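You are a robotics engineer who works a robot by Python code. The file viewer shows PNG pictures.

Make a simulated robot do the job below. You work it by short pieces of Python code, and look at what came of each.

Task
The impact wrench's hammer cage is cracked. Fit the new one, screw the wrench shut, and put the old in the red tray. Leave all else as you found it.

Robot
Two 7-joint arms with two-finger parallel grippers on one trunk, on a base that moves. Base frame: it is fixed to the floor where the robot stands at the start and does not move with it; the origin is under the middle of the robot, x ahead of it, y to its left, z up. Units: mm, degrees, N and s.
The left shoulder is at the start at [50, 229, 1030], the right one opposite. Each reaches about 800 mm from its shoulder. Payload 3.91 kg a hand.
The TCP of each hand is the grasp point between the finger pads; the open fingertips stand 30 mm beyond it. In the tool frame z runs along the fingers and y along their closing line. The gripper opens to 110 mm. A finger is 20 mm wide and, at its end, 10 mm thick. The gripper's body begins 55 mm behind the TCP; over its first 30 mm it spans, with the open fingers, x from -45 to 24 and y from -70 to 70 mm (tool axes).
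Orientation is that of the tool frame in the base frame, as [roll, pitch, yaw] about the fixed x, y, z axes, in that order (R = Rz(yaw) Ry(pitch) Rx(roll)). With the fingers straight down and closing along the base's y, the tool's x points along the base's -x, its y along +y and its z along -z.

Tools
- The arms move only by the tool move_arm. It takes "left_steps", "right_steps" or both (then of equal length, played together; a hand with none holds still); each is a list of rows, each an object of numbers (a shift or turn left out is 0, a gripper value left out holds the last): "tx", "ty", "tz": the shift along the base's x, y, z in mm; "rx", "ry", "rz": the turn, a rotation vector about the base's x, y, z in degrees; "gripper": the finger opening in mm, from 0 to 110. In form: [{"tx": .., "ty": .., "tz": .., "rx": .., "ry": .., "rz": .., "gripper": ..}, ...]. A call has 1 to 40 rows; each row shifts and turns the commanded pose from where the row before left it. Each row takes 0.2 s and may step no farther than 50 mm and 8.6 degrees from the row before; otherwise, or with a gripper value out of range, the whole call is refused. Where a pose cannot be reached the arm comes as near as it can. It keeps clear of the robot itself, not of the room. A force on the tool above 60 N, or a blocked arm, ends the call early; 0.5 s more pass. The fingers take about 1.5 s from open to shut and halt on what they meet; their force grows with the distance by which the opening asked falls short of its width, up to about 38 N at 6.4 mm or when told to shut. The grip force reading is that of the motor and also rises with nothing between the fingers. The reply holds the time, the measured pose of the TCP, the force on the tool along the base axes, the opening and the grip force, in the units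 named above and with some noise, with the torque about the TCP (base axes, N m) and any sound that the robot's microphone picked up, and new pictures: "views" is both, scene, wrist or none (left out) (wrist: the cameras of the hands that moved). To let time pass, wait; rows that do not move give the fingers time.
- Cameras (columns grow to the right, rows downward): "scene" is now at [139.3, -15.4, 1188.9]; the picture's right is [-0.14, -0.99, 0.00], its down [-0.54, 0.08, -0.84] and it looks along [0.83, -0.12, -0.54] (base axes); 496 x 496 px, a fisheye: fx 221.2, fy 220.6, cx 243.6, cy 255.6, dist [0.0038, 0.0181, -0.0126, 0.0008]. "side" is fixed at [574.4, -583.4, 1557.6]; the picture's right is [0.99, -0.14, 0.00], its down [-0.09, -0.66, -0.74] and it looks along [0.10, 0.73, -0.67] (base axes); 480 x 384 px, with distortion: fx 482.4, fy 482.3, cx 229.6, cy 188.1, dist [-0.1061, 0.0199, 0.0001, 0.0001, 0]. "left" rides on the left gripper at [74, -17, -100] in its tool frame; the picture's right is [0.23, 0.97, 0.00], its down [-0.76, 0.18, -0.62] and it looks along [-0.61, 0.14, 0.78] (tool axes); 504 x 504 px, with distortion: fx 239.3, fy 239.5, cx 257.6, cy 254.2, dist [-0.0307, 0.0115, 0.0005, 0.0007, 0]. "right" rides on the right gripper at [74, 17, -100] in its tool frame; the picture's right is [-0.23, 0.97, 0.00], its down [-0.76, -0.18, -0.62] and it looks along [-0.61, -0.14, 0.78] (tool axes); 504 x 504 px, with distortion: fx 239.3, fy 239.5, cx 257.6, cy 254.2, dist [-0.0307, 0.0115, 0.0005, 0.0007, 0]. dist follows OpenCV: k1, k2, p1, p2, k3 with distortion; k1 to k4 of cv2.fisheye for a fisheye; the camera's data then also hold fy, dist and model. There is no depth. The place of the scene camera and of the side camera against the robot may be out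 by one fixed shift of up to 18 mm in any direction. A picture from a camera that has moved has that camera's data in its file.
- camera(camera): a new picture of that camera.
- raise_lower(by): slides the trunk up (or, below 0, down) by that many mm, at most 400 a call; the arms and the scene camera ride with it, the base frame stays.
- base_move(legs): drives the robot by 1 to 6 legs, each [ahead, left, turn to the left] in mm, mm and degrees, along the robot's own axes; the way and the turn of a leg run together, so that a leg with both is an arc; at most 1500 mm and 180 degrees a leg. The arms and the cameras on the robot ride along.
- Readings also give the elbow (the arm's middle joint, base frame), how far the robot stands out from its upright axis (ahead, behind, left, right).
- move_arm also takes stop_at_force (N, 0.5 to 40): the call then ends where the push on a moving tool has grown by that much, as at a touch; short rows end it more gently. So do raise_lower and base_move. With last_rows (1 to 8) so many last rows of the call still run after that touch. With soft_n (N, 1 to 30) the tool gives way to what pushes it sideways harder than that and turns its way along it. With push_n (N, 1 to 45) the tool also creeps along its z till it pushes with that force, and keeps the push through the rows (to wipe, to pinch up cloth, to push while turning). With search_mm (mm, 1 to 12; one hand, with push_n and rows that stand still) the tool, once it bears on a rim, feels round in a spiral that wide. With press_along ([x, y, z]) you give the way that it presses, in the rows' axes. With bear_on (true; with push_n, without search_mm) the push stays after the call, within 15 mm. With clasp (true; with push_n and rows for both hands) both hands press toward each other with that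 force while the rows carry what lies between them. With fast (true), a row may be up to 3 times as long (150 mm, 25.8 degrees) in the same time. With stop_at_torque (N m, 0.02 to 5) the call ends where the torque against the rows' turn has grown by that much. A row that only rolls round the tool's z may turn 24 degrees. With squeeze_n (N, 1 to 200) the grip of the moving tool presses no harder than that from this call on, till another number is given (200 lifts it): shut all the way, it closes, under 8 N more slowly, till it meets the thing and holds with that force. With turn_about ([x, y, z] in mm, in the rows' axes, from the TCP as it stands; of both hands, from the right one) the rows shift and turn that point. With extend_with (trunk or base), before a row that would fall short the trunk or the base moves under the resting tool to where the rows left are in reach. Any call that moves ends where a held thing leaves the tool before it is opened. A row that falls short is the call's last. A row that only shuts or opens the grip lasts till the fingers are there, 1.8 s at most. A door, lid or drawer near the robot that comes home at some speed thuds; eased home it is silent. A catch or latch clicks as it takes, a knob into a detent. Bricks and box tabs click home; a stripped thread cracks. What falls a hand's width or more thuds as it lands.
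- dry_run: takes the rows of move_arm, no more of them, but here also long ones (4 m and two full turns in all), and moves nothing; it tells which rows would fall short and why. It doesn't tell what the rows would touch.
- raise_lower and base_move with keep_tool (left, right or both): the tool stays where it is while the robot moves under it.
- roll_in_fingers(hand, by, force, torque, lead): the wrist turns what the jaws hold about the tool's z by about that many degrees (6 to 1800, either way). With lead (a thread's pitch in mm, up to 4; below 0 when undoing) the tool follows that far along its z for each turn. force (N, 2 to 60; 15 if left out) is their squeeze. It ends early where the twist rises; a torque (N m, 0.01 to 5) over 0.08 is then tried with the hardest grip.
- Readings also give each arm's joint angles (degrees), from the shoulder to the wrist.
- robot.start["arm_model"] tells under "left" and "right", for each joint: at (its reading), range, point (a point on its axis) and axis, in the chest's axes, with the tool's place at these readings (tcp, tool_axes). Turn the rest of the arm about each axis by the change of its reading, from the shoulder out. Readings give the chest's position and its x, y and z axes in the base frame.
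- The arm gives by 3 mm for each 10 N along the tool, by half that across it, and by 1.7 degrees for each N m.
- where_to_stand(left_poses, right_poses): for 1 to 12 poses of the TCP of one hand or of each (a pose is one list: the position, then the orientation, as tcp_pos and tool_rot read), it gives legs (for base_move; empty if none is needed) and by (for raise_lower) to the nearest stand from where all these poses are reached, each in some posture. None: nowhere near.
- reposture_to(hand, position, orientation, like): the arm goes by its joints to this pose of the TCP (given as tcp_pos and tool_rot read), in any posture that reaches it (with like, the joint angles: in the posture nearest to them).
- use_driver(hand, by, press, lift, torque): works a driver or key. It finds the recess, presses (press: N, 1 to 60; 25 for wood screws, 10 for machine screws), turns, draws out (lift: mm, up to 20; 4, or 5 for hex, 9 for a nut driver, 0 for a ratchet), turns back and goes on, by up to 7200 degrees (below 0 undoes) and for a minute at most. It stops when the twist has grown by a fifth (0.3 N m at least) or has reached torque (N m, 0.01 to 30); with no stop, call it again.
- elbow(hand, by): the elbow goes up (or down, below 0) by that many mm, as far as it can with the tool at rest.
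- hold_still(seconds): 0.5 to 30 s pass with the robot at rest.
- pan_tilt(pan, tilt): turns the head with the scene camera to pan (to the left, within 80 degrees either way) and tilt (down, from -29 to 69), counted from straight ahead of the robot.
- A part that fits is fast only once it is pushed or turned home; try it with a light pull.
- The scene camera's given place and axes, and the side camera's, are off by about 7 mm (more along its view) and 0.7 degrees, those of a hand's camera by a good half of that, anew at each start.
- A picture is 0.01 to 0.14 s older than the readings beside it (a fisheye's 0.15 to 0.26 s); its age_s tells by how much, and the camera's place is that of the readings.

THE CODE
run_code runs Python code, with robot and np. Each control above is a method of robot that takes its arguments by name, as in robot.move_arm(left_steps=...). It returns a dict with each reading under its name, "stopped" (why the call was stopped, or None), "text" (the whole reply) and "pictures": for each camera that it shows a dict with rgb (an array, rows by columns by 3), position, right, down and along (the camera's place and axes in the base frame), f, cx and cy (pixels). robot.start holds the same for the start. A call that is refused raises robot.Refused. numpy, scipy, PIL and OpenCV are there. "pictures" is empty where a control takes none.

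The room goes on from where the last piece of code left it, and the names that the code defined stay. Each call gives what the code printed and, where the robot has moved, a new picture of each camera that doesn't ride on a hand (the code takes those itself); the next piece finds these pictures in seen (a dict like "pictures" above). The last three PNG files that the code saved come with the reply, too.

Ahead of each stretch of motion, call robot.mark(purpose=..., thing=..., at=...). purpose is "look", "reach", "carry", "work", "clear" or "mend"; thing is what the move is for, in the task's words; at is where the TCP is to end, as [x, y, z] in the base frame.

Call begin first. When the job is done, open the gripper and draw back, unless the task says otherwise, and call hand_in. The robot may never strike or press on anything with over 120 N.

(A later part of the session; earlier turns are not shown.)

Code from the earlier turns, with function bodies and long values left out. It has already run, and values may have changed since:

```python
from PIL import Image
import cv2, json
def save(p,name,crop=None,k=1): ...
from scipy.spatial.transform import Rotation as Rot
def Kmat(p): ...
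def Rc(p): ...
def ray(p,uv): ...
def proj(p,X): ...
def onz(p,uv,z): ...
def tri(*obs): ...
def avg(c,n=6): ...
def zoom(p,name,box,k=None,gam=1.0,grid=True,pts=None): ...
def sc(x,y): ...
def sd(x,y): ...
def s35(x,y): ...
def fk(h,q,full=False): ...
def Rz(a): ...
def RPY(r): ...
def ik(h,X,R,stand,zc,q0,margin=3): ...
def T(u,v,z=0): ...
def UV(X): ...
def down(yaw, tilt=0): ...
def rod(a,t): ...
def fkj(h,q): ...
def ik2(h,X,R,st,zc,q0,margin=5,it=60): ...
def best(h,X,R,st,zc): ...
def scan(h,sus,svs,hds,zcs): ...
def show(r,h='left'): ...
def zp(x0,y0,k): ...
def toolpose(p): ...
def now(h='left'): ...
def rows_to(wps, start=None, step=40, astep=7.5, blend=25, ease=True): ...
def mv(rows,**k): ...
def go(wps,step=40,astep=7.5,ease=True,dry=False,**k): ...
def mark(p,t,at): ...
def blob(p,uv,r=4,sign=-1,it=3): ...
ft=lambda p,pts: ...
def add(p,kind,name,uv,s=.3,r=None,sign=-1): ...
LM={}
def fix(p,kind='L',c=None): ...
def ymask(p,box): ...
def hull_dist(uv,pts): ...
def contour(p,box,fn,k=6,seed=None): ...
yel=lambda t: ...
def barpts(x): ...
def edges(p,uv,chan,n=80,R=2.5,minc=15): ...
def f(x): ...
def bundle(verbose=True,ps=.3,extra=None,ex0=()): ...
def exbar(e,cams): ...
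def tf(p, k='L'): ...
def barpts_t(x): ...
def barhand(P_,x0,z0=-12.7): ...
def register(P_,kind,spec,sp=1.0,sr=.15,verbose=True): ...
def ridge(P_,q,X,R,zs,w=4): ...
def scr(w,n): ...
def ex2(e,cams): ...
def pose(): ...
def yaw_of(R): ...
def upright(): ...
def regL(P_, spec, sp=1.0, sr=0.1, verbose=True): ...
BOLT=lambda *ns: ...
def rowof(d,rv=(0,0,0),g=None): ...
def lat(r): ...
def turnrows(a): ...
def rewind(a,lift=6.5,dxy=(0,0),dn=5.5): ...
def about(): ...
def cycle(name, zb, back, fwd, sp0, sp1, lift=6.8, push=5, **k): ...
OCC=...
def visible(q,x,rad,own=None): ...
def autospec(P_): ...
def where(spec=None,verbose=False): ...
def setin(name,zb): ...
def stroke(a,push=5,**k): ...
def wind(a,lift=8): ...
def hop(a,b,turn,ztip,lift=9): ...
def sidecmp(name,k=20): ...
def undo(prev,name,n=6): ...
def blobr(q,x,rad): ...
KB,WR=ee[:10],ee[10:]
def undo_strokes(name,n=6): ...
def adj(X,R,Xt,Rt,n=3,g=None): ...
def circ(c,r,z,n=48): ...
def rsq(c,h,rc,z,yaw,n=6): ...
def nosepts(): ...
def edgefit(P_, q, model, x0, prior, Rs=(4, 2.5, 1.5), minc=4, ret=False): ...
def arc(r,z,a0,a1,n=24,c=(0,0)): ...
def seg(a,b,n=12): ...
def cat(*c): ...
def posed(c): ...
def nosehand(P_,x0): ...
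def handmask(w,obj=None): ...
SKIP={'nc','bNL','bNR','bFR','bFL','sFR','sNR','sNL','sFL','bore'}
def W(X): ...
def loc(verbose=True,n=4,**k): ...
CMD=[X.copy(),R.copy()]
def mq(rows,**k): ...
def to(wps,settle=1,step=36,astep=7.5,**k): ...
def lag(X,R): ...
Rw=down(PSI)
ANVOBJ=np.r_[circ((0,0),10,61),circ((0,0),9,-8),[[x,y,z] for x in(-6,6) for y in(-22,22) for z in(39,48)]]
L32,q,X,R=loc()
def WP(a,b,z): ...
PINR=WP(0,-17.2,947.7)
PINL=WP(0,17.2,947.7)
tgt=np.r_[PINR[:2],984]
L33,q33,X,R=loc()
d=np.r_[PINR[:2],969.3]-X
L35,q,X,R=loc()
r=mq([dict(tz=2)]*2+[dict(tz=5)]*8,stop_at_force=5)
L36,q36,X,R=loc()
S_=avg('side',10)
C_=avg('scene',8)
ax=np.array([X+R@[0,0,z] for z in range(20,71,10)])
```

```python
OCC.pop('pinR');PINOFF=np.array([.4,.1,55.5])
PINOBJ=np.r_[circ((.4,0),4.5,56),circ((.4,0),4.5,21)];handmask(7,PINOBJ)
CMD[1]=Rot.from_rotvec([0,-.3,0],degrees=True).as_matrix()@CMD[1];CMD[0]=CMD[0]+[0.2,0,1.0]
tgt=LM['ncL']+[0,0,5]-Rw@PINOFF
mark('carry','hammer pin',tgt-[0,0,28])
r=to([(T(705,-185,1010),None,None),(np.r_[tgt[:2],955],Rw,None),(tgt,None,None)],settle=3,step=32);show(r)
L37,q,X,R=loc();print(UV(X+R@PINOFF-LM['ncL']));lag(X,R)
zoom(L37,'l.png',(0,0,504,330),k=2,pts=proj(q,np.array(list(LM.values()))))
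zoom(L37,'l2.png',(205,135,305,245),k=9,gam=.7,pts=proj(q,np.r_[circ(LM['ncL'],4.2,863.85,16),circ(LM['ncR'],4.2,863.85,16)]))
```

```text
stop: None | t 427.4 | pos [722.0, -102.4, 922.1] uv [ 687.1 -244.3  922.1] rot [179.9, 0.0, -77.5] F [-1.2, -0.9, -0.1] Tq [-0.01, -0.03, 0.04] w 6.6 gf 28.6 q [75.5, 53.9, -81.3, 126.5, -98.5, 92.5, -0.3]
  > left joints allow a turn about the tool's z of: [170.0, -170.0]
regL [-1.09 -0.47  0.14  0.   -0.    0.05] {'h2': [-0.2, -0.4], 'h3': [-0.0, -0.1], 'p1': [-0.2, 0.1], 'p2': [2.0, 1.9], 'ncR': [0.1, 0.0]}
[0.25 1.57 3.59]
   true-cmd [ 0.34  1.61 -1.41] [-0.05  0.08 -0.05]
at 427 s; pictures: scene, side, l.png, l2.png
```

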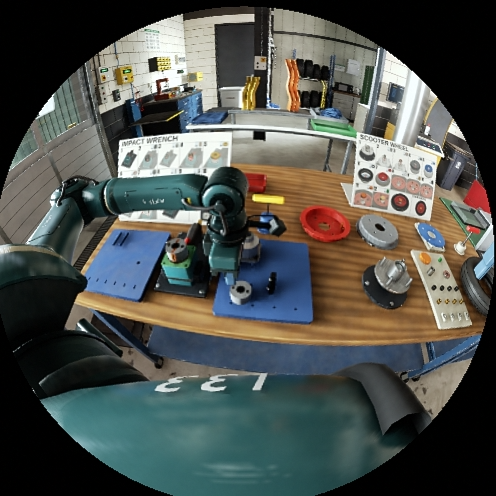

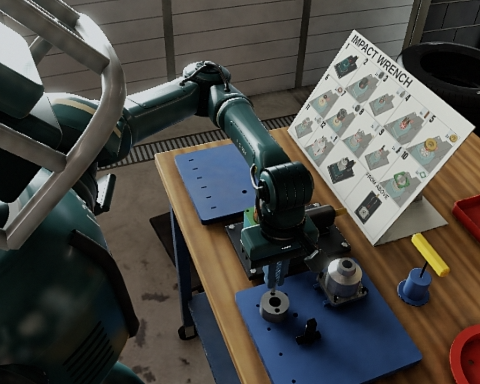

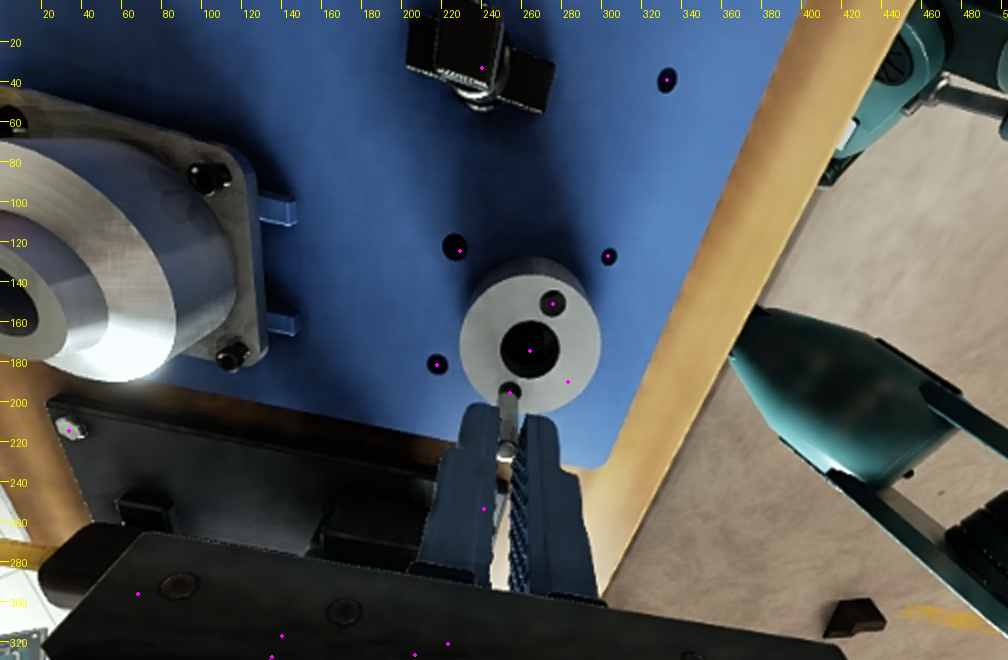

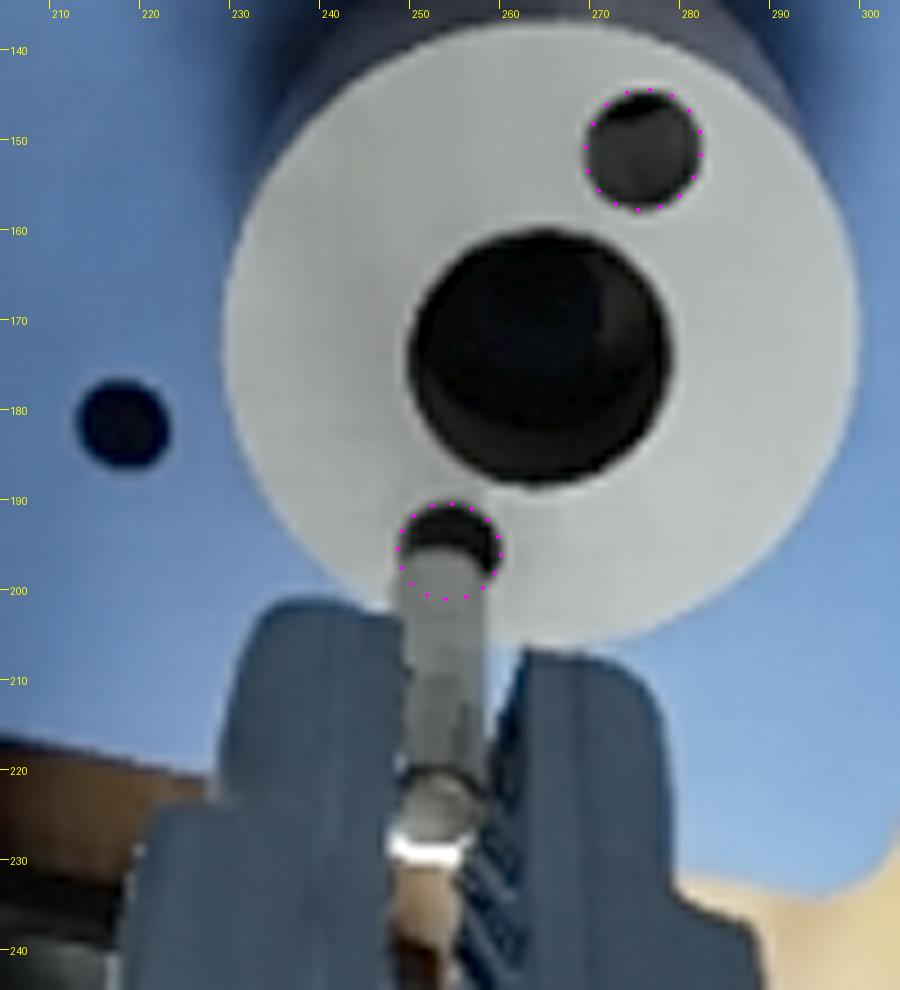

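```python
Lh=avg('left',30)
def hi(P_,box,name,k=16,top=60,gam=.7):
    x0,y0,x1,y1=box;a=cv2.resize(P_['rgb'][y0:y1,x0:x1].astype(np.float32),None,fx=k,fy=k,interpolation=cv2.INTER_CUBIC)
    Image.fromarray((255*np.clip(a/top,0,1)**gam).astype(np.uint8)).save(name)
hi(Lh,(243,153,287,195),'l.png',k=20,top=50)
r=mq([dict(tz=-.6),dict(tz=-.6),dict(tz=-.6),dict()])
L38,q,X,R=loc();print(UV(X+R@PINOFF-LM['ncL']));lag(X,R)
zoom(L38,'l2.png',(225,170,285,235),k=14,gam=.7,pts=proj(q,circ(LM['ncL'],4.2,863.85,16)))
```

```text
regL [-0.31 -0.96 -0.16  0.   -0.01  0.05] {'h2': [-0.3, -0.4], 'h3': [-0.0, -0.1], 'p1': [-0.2, 0.0], 'p2': [2.0, 1.8], 'ncR': [0.1, 0.0]}
[-0.26  1.52  2.48]
   true-cmd [-0.16  1.57 -0.73] [-0.07  0.09 -0.03]
at 428 s; pictures: scene, side, l.png, l2.png
```

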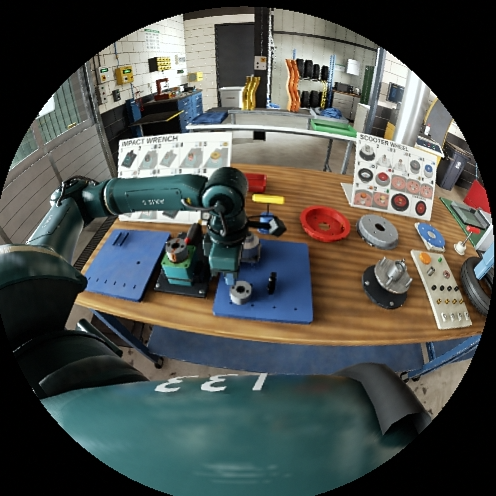

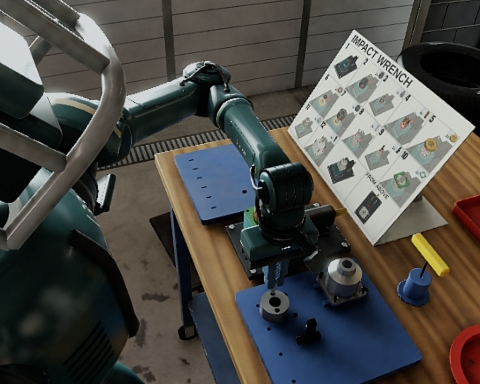

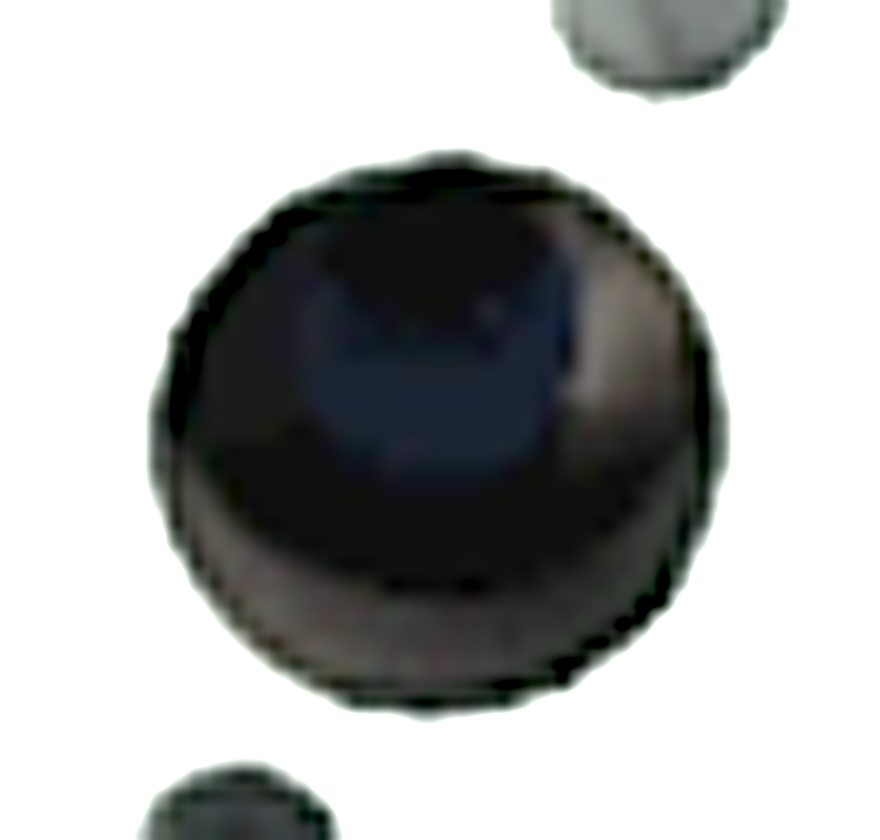

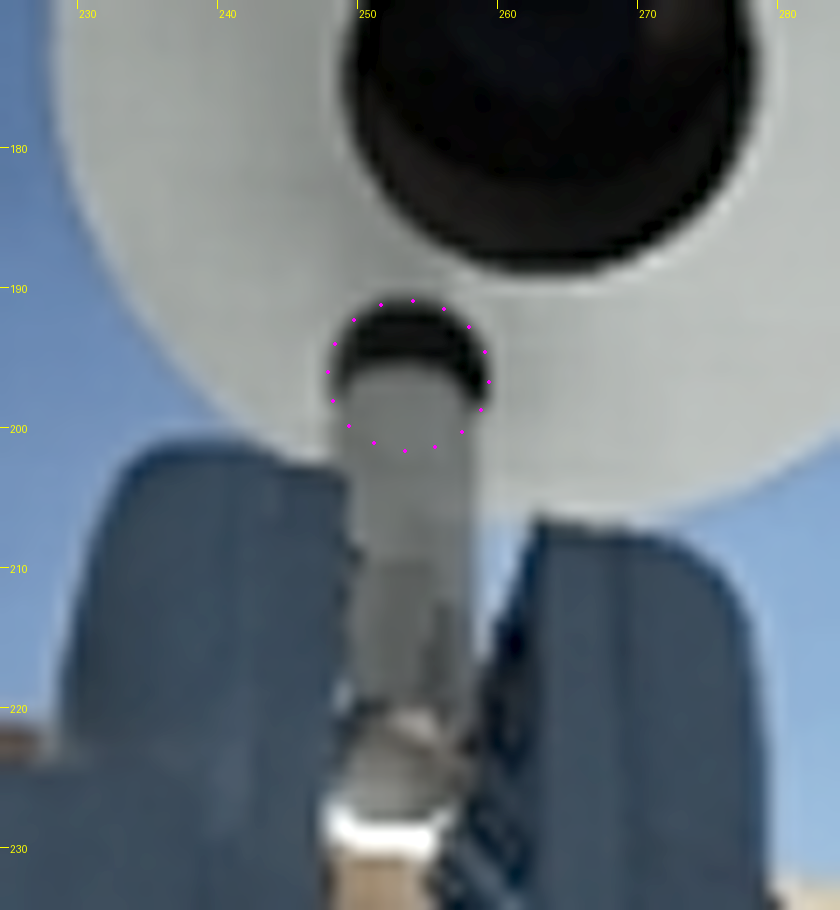

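```python
SKIP.add('p2')
d=T(.2,-1.2,0)
r=mq([dict(tx=d[0],ty=d[1],tz=-.4),dict(tz=-.3),dict()])
L38,q,X,R=loc();print(UV(X+R@PINOFF-LM['ncL']));lag(X,R)
zoom(L38,'l2.png',(225,170,285,235),k=14,gam=.7,pts=proj(q,circ(LM['ncL'],4.2,863.85,16)))
```

```text
regL [-0.42  0.07  0.15  0.01 -0.01  0.02] {'h2': [-0.1, -0.3], 'h3': [-0.0, 0.0], 'p1': [0.0, 0.1], 'ncR': [0.3, 0.2]}
[-0.15 -0.13  1.28]
   true-cmd [-0.28  1.1  -1.22] [-0.05  0.05 -0.11]
at 429 s; pictures: scene, side, l2.png
```

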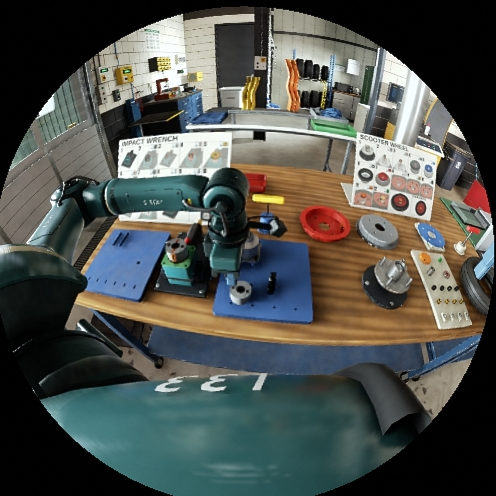

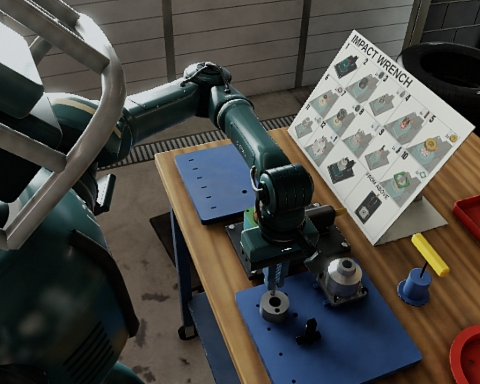

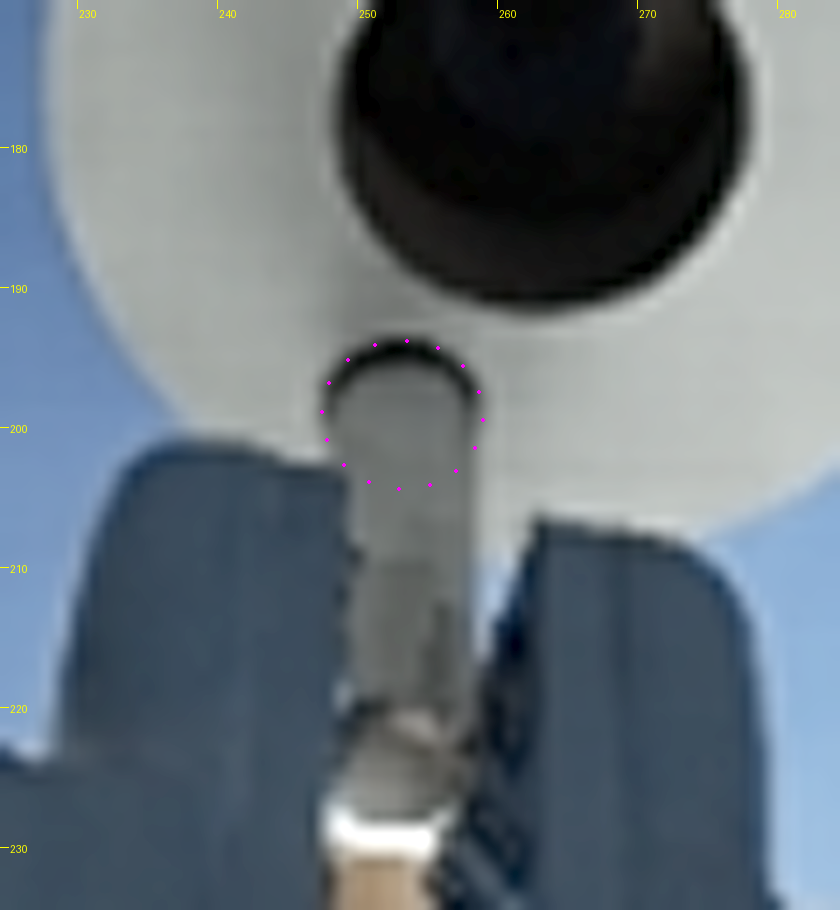

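```python
r=mq([dict(tz=-1)]*3+[dict(tz=-2)]+[dict(tz=-4)]*4+[dict(tz=-2),dict(tz=-1.5),dict(tz=-1)],stop_at_force=3);show(r)
L39,q,X,R=loc();print(UV(X+R@PINOFF-LM['ncL']));lag(X,R)
zoom(L39,'l2.png',(205,150,305,250),k=9,gam=.7,pts=proj(q,np.r_[circ(LM['ncL'],4.2,863.85,16),circ(LM['ncR'],4.2,863.85,16)]))
```

```text
stop: None | t 431.6 | pos [722.7, -104.6, 896.0] uv [ 687.3 -246.6  896. ] rot [179.9, -0.1, -77.5] F [0.5, -0.4, -0.3] Tq [0.0, -0.01, -0.02] w 6.6 gf 28.0 q [72.4, 53.2, -83.3, 125.5, -102.7, 89.9, -0.4]
  > left joints allow a turn about the tool's z of: [170.0, -170.0]
regL [-0.45  0.2   0.22 -0.04  0.01 -0.01] {'h2': [-0.2, -0.4], 'h3': [0.2, 0.0], 'p1': [0.2, -0.0], 'ncR': [-0.4, 2.4]}
[ -0.57  -1.13 -22.68]
   true-cmd [-0.71  0.09  0.32] [-0.03  0.05 -0.12]
at 432 s; pictures: scene, side, l2.png
```

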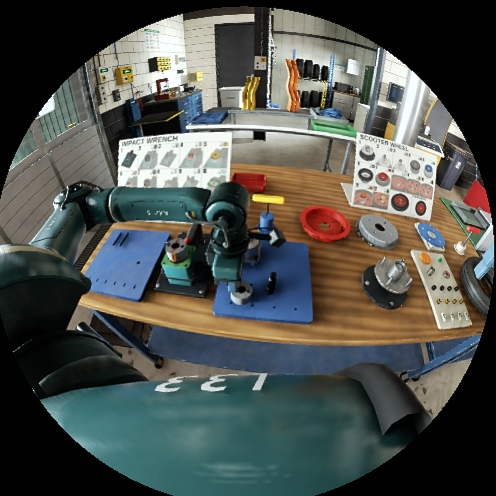

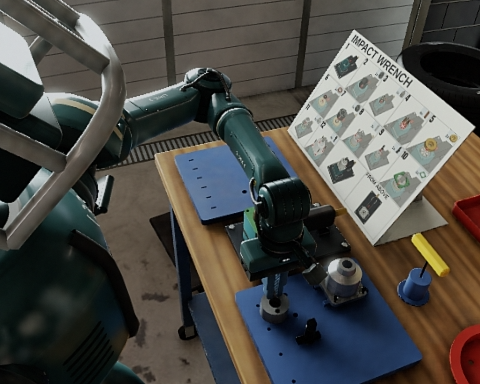

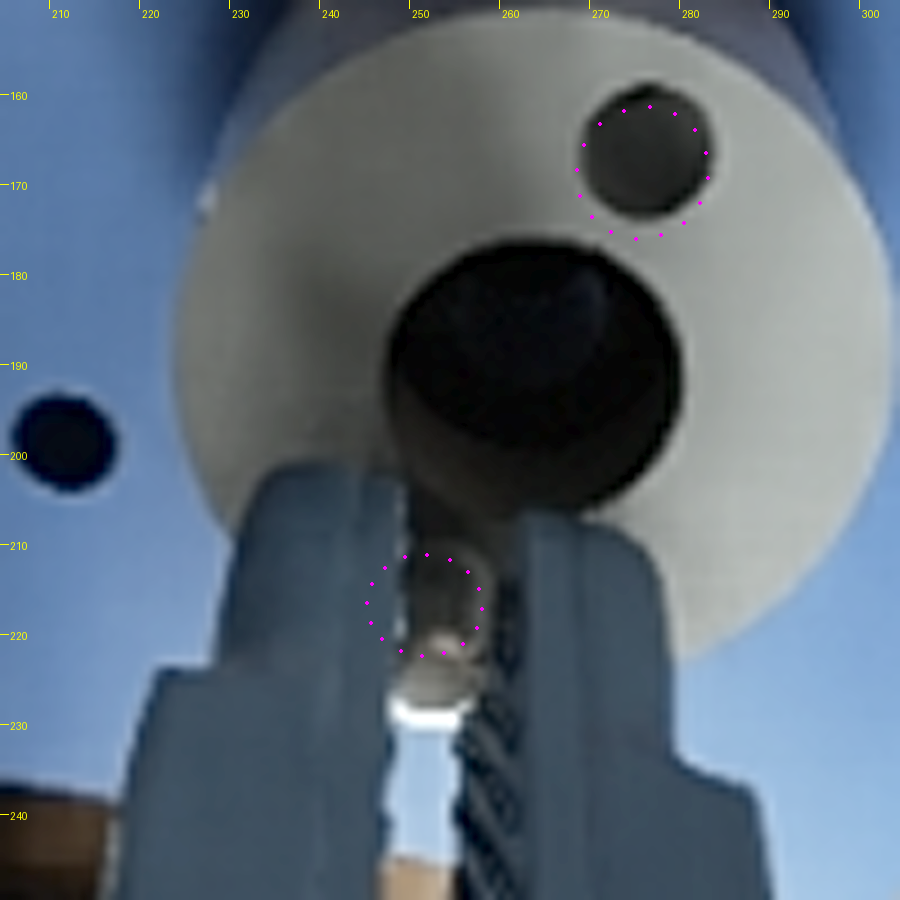

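```python
mark('clear','hammer pin',CMD[0]+[0,0,25])
r=mq([dict(tz=-.7),dict(gripper=18)]);handmask(18)
SKIP|={'ncL','ncR'}
L40,q,X,R=loc()
LM['ncR']=onz(q,blob(L40,proj(q,LM['ncR']),9.5),863.85);print(UV(LM['ncR']))
zoom(L40,'l2.png',(205,150,305,250),k=9,gam=.7,pts=proj(q,circ(LM['ncR'],4.2,863.85,16)))
tgt=np.r_[PINL[:2],972.5]
mark('reach','hammer pin',np.r_[PINL[:2],969])
r=to([(np.r_[CMD[0][:2],925],None,None),(T(705,-185,995),None,16),(np.r_[tgt[:2],1000],Rw,16),(tgt,None,16)],settle=2);show(r);handmask(16)
L41,q,X,R=loc();print(W(X));lag(X,R)
zoom(L41,'l.png',(195,115,315,255),k=7,gam=.7,pts=proj(q,np.r_[circ(PINL,3.8,947.7,16),circ(WR,24,937.5)]))
```

```text
regL [-0.46 -0.38 -0.58  0.   -0.   -0.01] {'h2': [-0.2, -0.3], 'h3': [0.1, 0.1], 'p1': [0.0, 0.1]}
[ 682.49 -280.78  863.85]
stop: None | t 434.6 | pos [731.0, 55.8, 969.8] uv [727.4 -91.1 969.8] rot [179.9, -0.1, -77.5] F [-0.9, -0.1, 1.8] Tq [-0.01, 0.01, 0.04] w 15.4 gf 0.0 q [76.2, 81.7, -73.0, 124.0, -89.6, 93.8, -30.0]
  > left joints allow a turn about the tool's z of: [140.0, -200.0]
regL [-0.28 -1.02 -0.22 -0.01 -0.    0.02] {'gNR': [0.0, -0.1], 'gFR': [0.0, 0.1]}
[ -1.23  16.52 970.85]
   true-cmd [-1.22 -0.7  -1.65] [-0.13  0.02 -0.13]
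at 435 s; pictures: scene, side, l2.png, l.png
```

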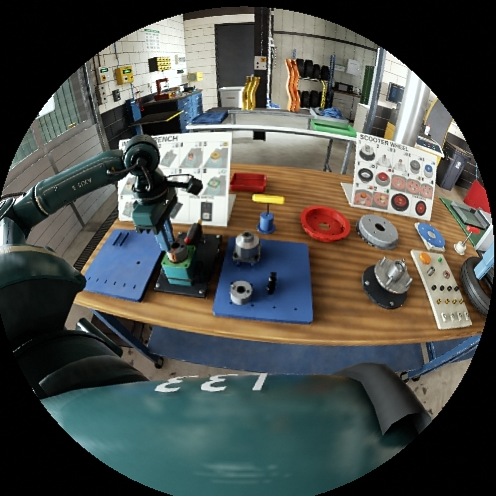

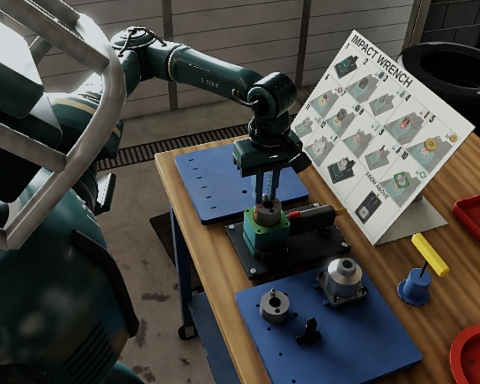

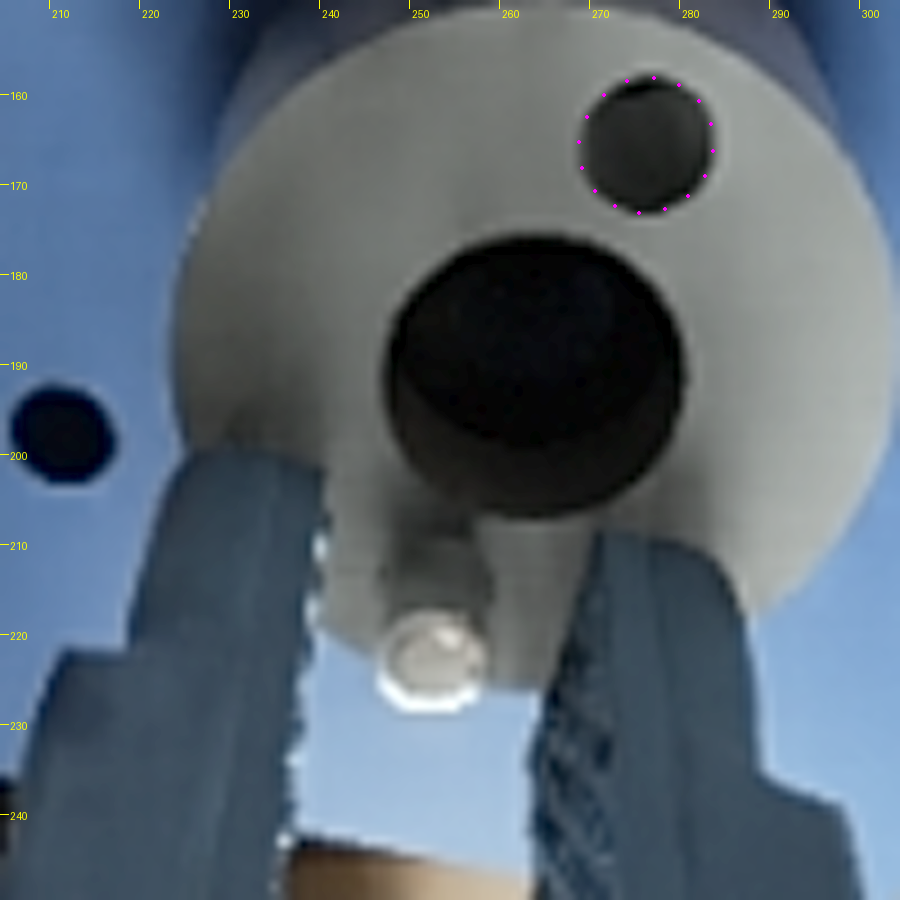

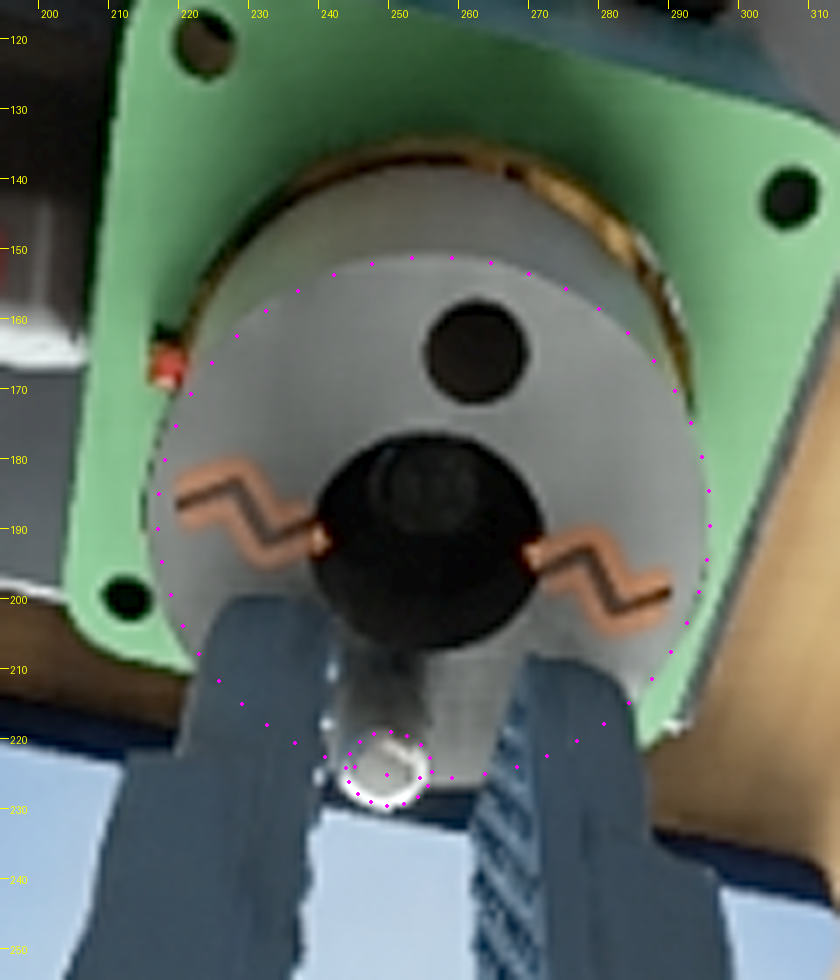

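```python
Lh=avg('left',30);hi(Lh,(235,170,277,212),'l.png',k=20,top=60)
d=WP(1.0,.8,0)-WP(0,0,0)
r=mq([dict(tx=d[0],ty=d[1],tz=-1.5),dict(),dict(gripper=0)],squeeze_n=20);show(r);handmask(7,PINOBJ)
L42,q,X,R=loc();print(W(X));lag(X,R);PIN2POSE=(X.copy(),R.copy())
mark('carry','hammer pin',np.r_[LM['ncR'][:2],896])
r=mq([dict(tz=2)]*2+[dict(tz=5)]*5,stop_at_force=5)
if not r['stopped']:
    OCC.pop('pinL');OCC['npinL']=('cyl',LM['ncL'][:2],4,863,875)
    PINOFF=np.r_[((WP(.3,17.5,0)-X)@R)[0],.1,X[2]-(947.7-34)];print(PINOFF)
    tgt=LM['ncR']+[0,0,4.5]-Rw@PINOFF+T(0,-.8,0)
    r=to([(CMD[0]+[0,0,14],None,None),(T(705,-190,1008),None,None),(np.r_[tgt[:2],955],Rw,None),(tgt,None,None)],settle=3,step=32);show(r)
    L43,q,X,R=loc();print(UV(X+R@PINOFF-LM['ncR']));lag(X,R)
    zoom(L43,'l2.png',(225,170,285,235),k=14,gam=.7,pts=proj(q,circ(LM['ncR'],4.2,863.85,16)))
```

```text
stop: None | t 435.7 | pos [733.3, 56.2, 968.6] uv [729.8 -91.1 968.6] rot [-180.0, -0.1, -77.5] F [-0.6, -0.1, -0.7] Tq [0.03, -0.02, 0.01] w 6.7 gf 24.3 q [76.1, 81.7, -73.1, 123.8, -89.8, 93.6, -30.2]
  > left joints allow a turn about the tool's z of: [140.0, -200.0]
regL [-1.12 -0.88 -0.32 -0.    0.01  0.01] {'gNR': [0.0, -0.1], 'gFR': [0.0, 0.1]}
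[ -0.23  16.66 969.96]
   true-cmd [-1.21 -1.36 -1.04] [-0.22 -0.1  -0.1 ]
[-4.89  0.1  56.26]
stop: None | t 440.2 | pos [724.0, -143.4, 920.7] uv [ 680.9 -284.9  920.7] rot [-180.0, -0.1, -77.5] F [0.5, -0.7, -0.2] Tq [0.02, 0.02, 0.01] w 6.7 gf 23.5 q [77.5, 45.7, -82.8, 123.8, -98.3, 93.2, 5.3]
  > left joints allow a turn about the tool's z of: [170.0, -170.0]
regL [-0.01 -0.3  -0.43 -0.01 -0.   -0.02] {'h2': [-0.2, -0.2], 'h3': [0.1, 0.1], 'p1': [0.0, 0.0]}
[-0.74  1.11  2.17]
   true-cmd [-0.83  1.96 -2.32] [-0.03 -0.09 -0.13]
at 440 s; pictures: scene, side, l.png, l2.png
```

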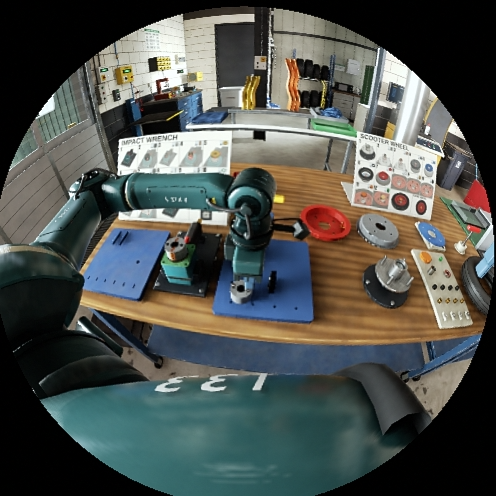

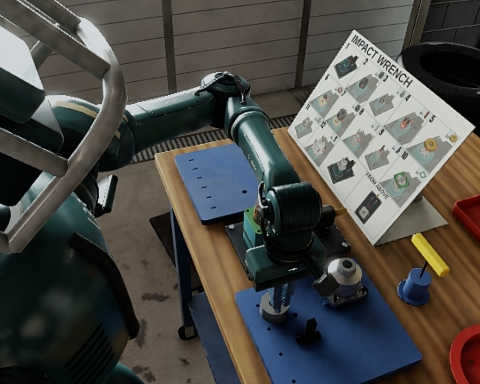

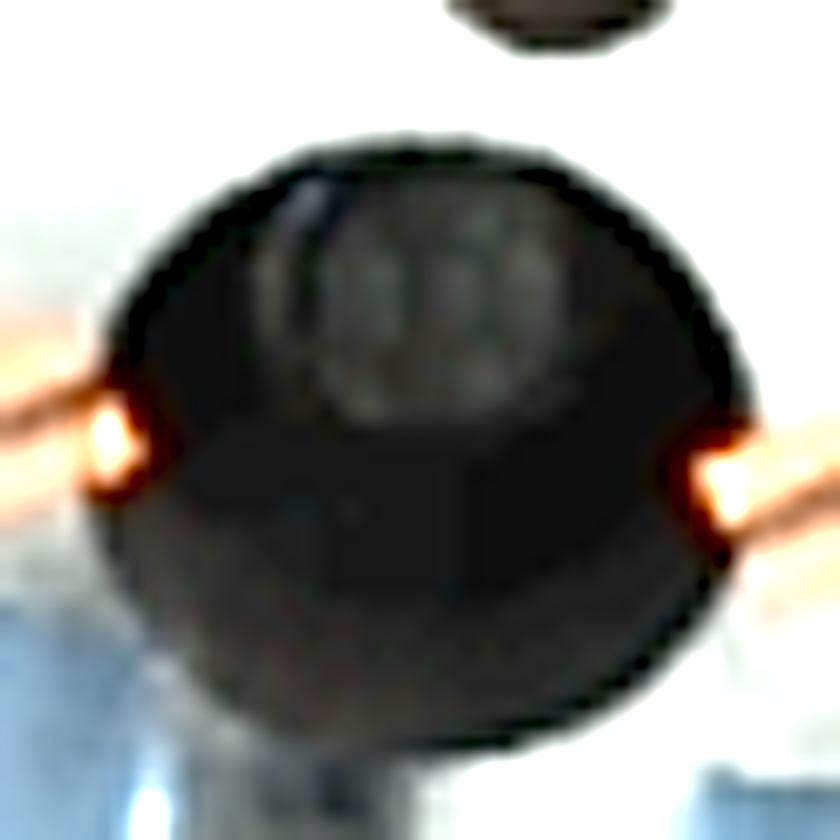

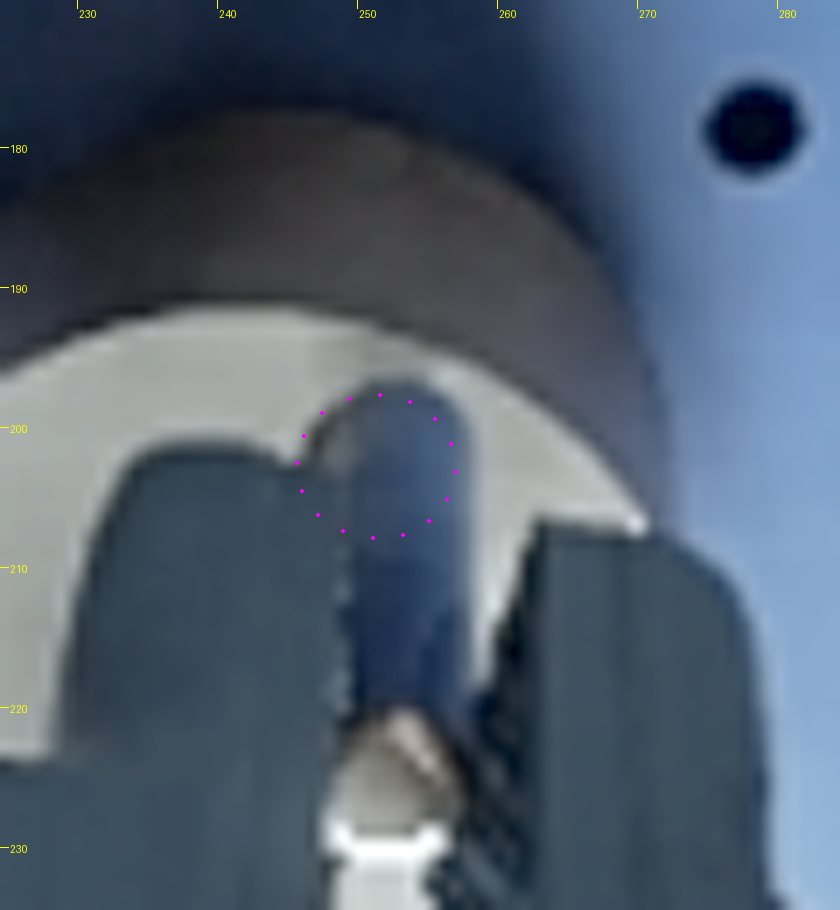

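```python
PINOFF=np.array([-.7,.1,56.26]);e_=X+R@PINOFF-LM['ncR'];print(UV(e_))
r=mq([dict(tx=-e_[0]*.6,ty=-e_[1]*.6),dict(tx=-e_[0]*.4,ty=-e_[1]*.4,tz=-.3),dict(tz=-.4),dict()])
L44,q,X,R=loc();e_=X+R@PINOFF-LM['ncR'];print(UV(e_));lag(X,R)
zoom(L44,'l2.png',(225,170,285,235),k=14,gam=.7,pts=proj(q,circ(LM['ncR'],4.2,863.85,16)))
```

```text
[-0.67 -3.08  2.18]
regL [-0.6   1.13 -0.9   0.01  0.01 -0.  ] {'h2': [-0.2, -0.3], 'h3': [0.0, 0.2], 'p1': [0.1, 0.0]}
[ 0.27 -1.05  1.38]
   true-cmd [-0.46  1.01 -2.42] [-0.16 -0.01 -0.13]
at 441 s; pictures: scene, side, l2.png
```

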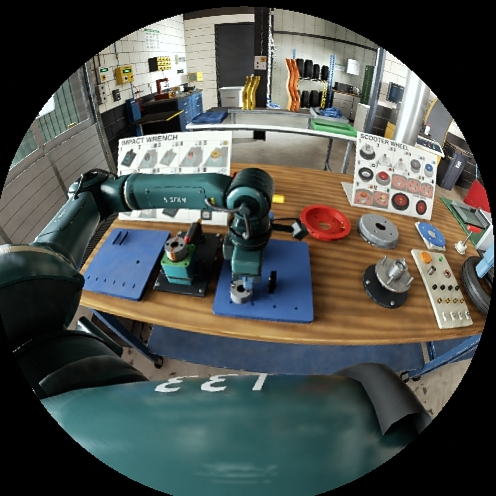

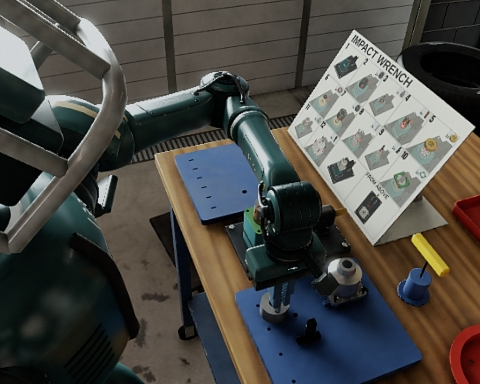

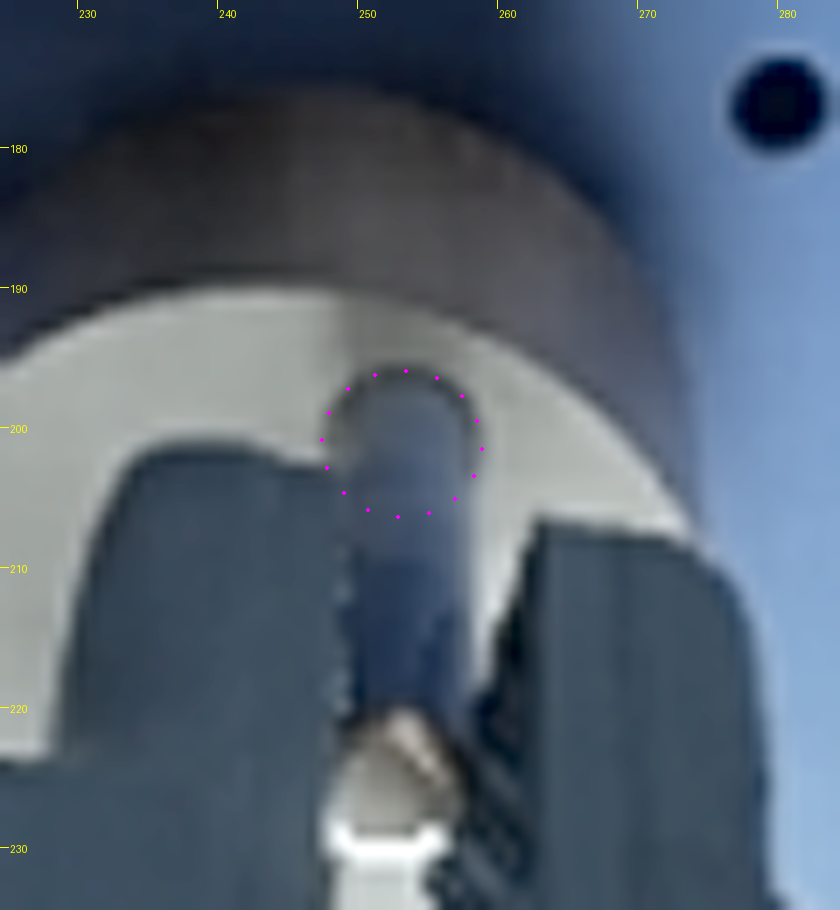

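```python
d=T(-.1,1.1,0)
r=mq([dict(tx=d[0],ty=d[1])]+[dict(tz=-1)]*3+[dict(tz=-2)]+[dict(tz=-4)]*4+[dict(tz=-2),dict(tz=-1.5),dict(tz=-1)],stop_at_force=3);show(r)
L45,q,X,R=loc();print(UV(X+R@PINOFF-LM['ncR']));lag(X,R)
zoom(L45,'l2.png',(195,170,305,280),k=9,gam=.7)
```

```text
! stopped in row 7 (left hand): the force on the tool changed by as much as was asked; the commanded pose now lies on the row's line, as far along as the tool got ["stopped in row 7 (left hand): the force on the tool changed by as much as was asked; the commanded pose now lies on the row's line, as far along as the tool got"]
stop: stopped in row 7 (left hand): the force on the tool changed by as much as was asked; the commanded pose now lies on the row's line, as far along as the tool got | t 443.1 | pos [723.4, -138.2, 918.7] uv [ 681.3 -279.6  918.7] rot [-180.0, -0.1, -77.5] F [0.8, 0.2, 0.0] Tq [0.01, 0.0, 0.03] w 6.7 gf 23.9 q [76.9, 46.6, -82.9, 124.1, -98.9, 92.8, 4.8]
  > left joints allow a turn about the tool's z of: [170.0, -170.0]
  > stopped in row 7 (left hand): the force on the tool changed by as much as was asked; the commanded pose now lies on the row's line, as far along as the tool got
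regL [-0.3  -0.04  0.2   0.01 -0.    0.  ] {'h2': [-0.2, -0.2], 'h3': [0.1, 0.1], 'p1': [0.0, 0.2]}
[-0.14  1.08 -1.97]
   true-cmd [-0.82  1.92 -0.53] [-0.03 -0.04 -0.15]
at 443 s; pictures: scene, side, l2.png
```

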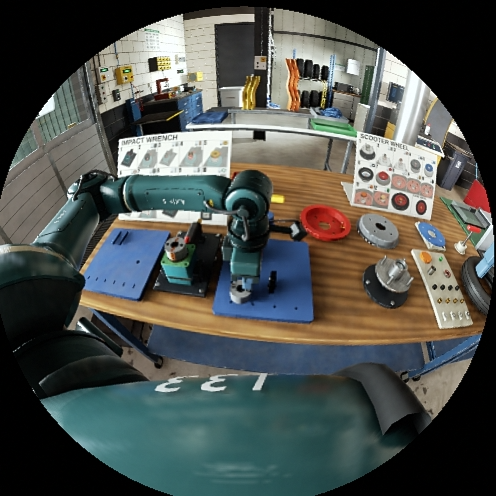

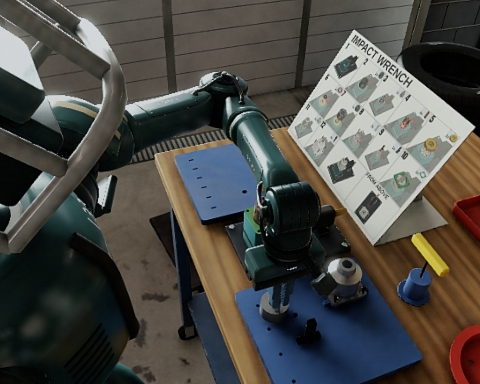

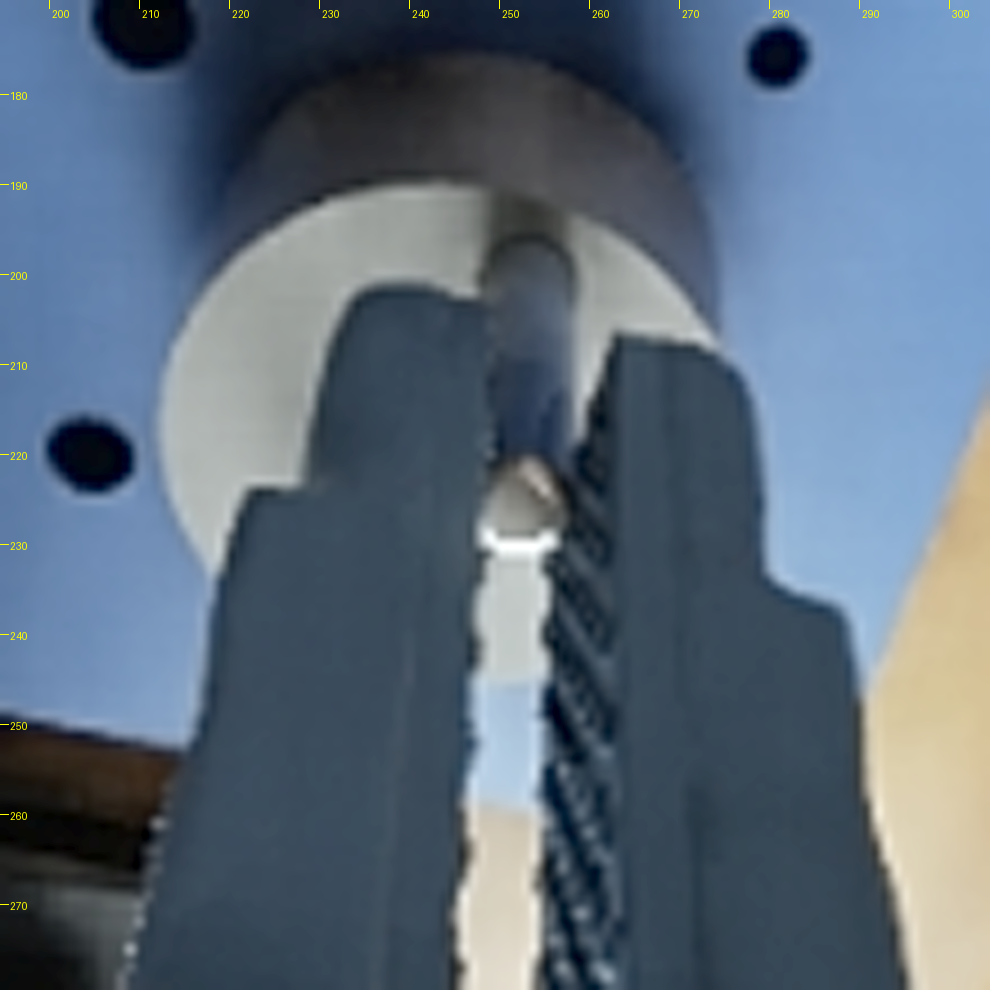

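```python
d=T(.1,-.8,0)
r=mq([dict(tx=d[0],ty=d[1]),dict(),dict(tz=-.7),dict(tz=-.8),dict(tz=-1),dict(tz=-1.5)],stop_at_force=3)
L45,q,X,R=loc();e_=X+R@PINOFF-LM['ncR'];print(UV(e_),r['left_ft_force']);lag(X,R)
if not r['stopped'] and e_[2]<-4:
    rest=23.3+e_[2]
    r=mq([dict(tz=-rest*s) for s in(.2,.22,.22,.18,.11,.07)],stop_at_force=3);show(r)
    L45,q,X,R=loc();print(UV(X+R@PINOFF-LM['ncR']));lag(X,R)
zoom(L45,'l2.png',(195,170,305,280),k=9,gam=.7)
```

```text
regL [-1.11 -1.54 -0.03 -0.    0.    0.02] {'h2': [-0.2, -0.2], 'h3': [0.1, 0.0], 'p1': [0.1, 0.2]}
[-0.12 -0.35 -6.42] [0.2, 0.2, 0.6]
   true-cmd [-0.92  1.24 -0.98] [ 0.03 -0.04 -0.2 ]
stop: None | t 446.2 | pos [724.9, -140.4, 897.4] uv [ 682.4 -282.1  897.4] rot [-180.0, -0.1, -77.5] F [-0.2, -1.0, -0.7] Tq [-0.01, 0.0, 0.0] w 6.7 gf 24.1 q [74.6, 46.1, -84.5, 123.2, -102.0, 90.9, 4.4]
  > left joints allow a turn about the tool's z of: [170.0, -170.0]
regL [-1.32 -1.01  0.13 -0.    0.   -0.01] {'h2': [-0.1, -0.3], 'h3': [0.2, 0.1], 'p1': [0.0, 0.1]}
[  0.43  -0.43 -22.6 ]
   true-cmd [-0.44  1.4  -0.29] [-0.2  -0.17 -0.08]
at 446 s; pictures: scene, side, l2.png
```

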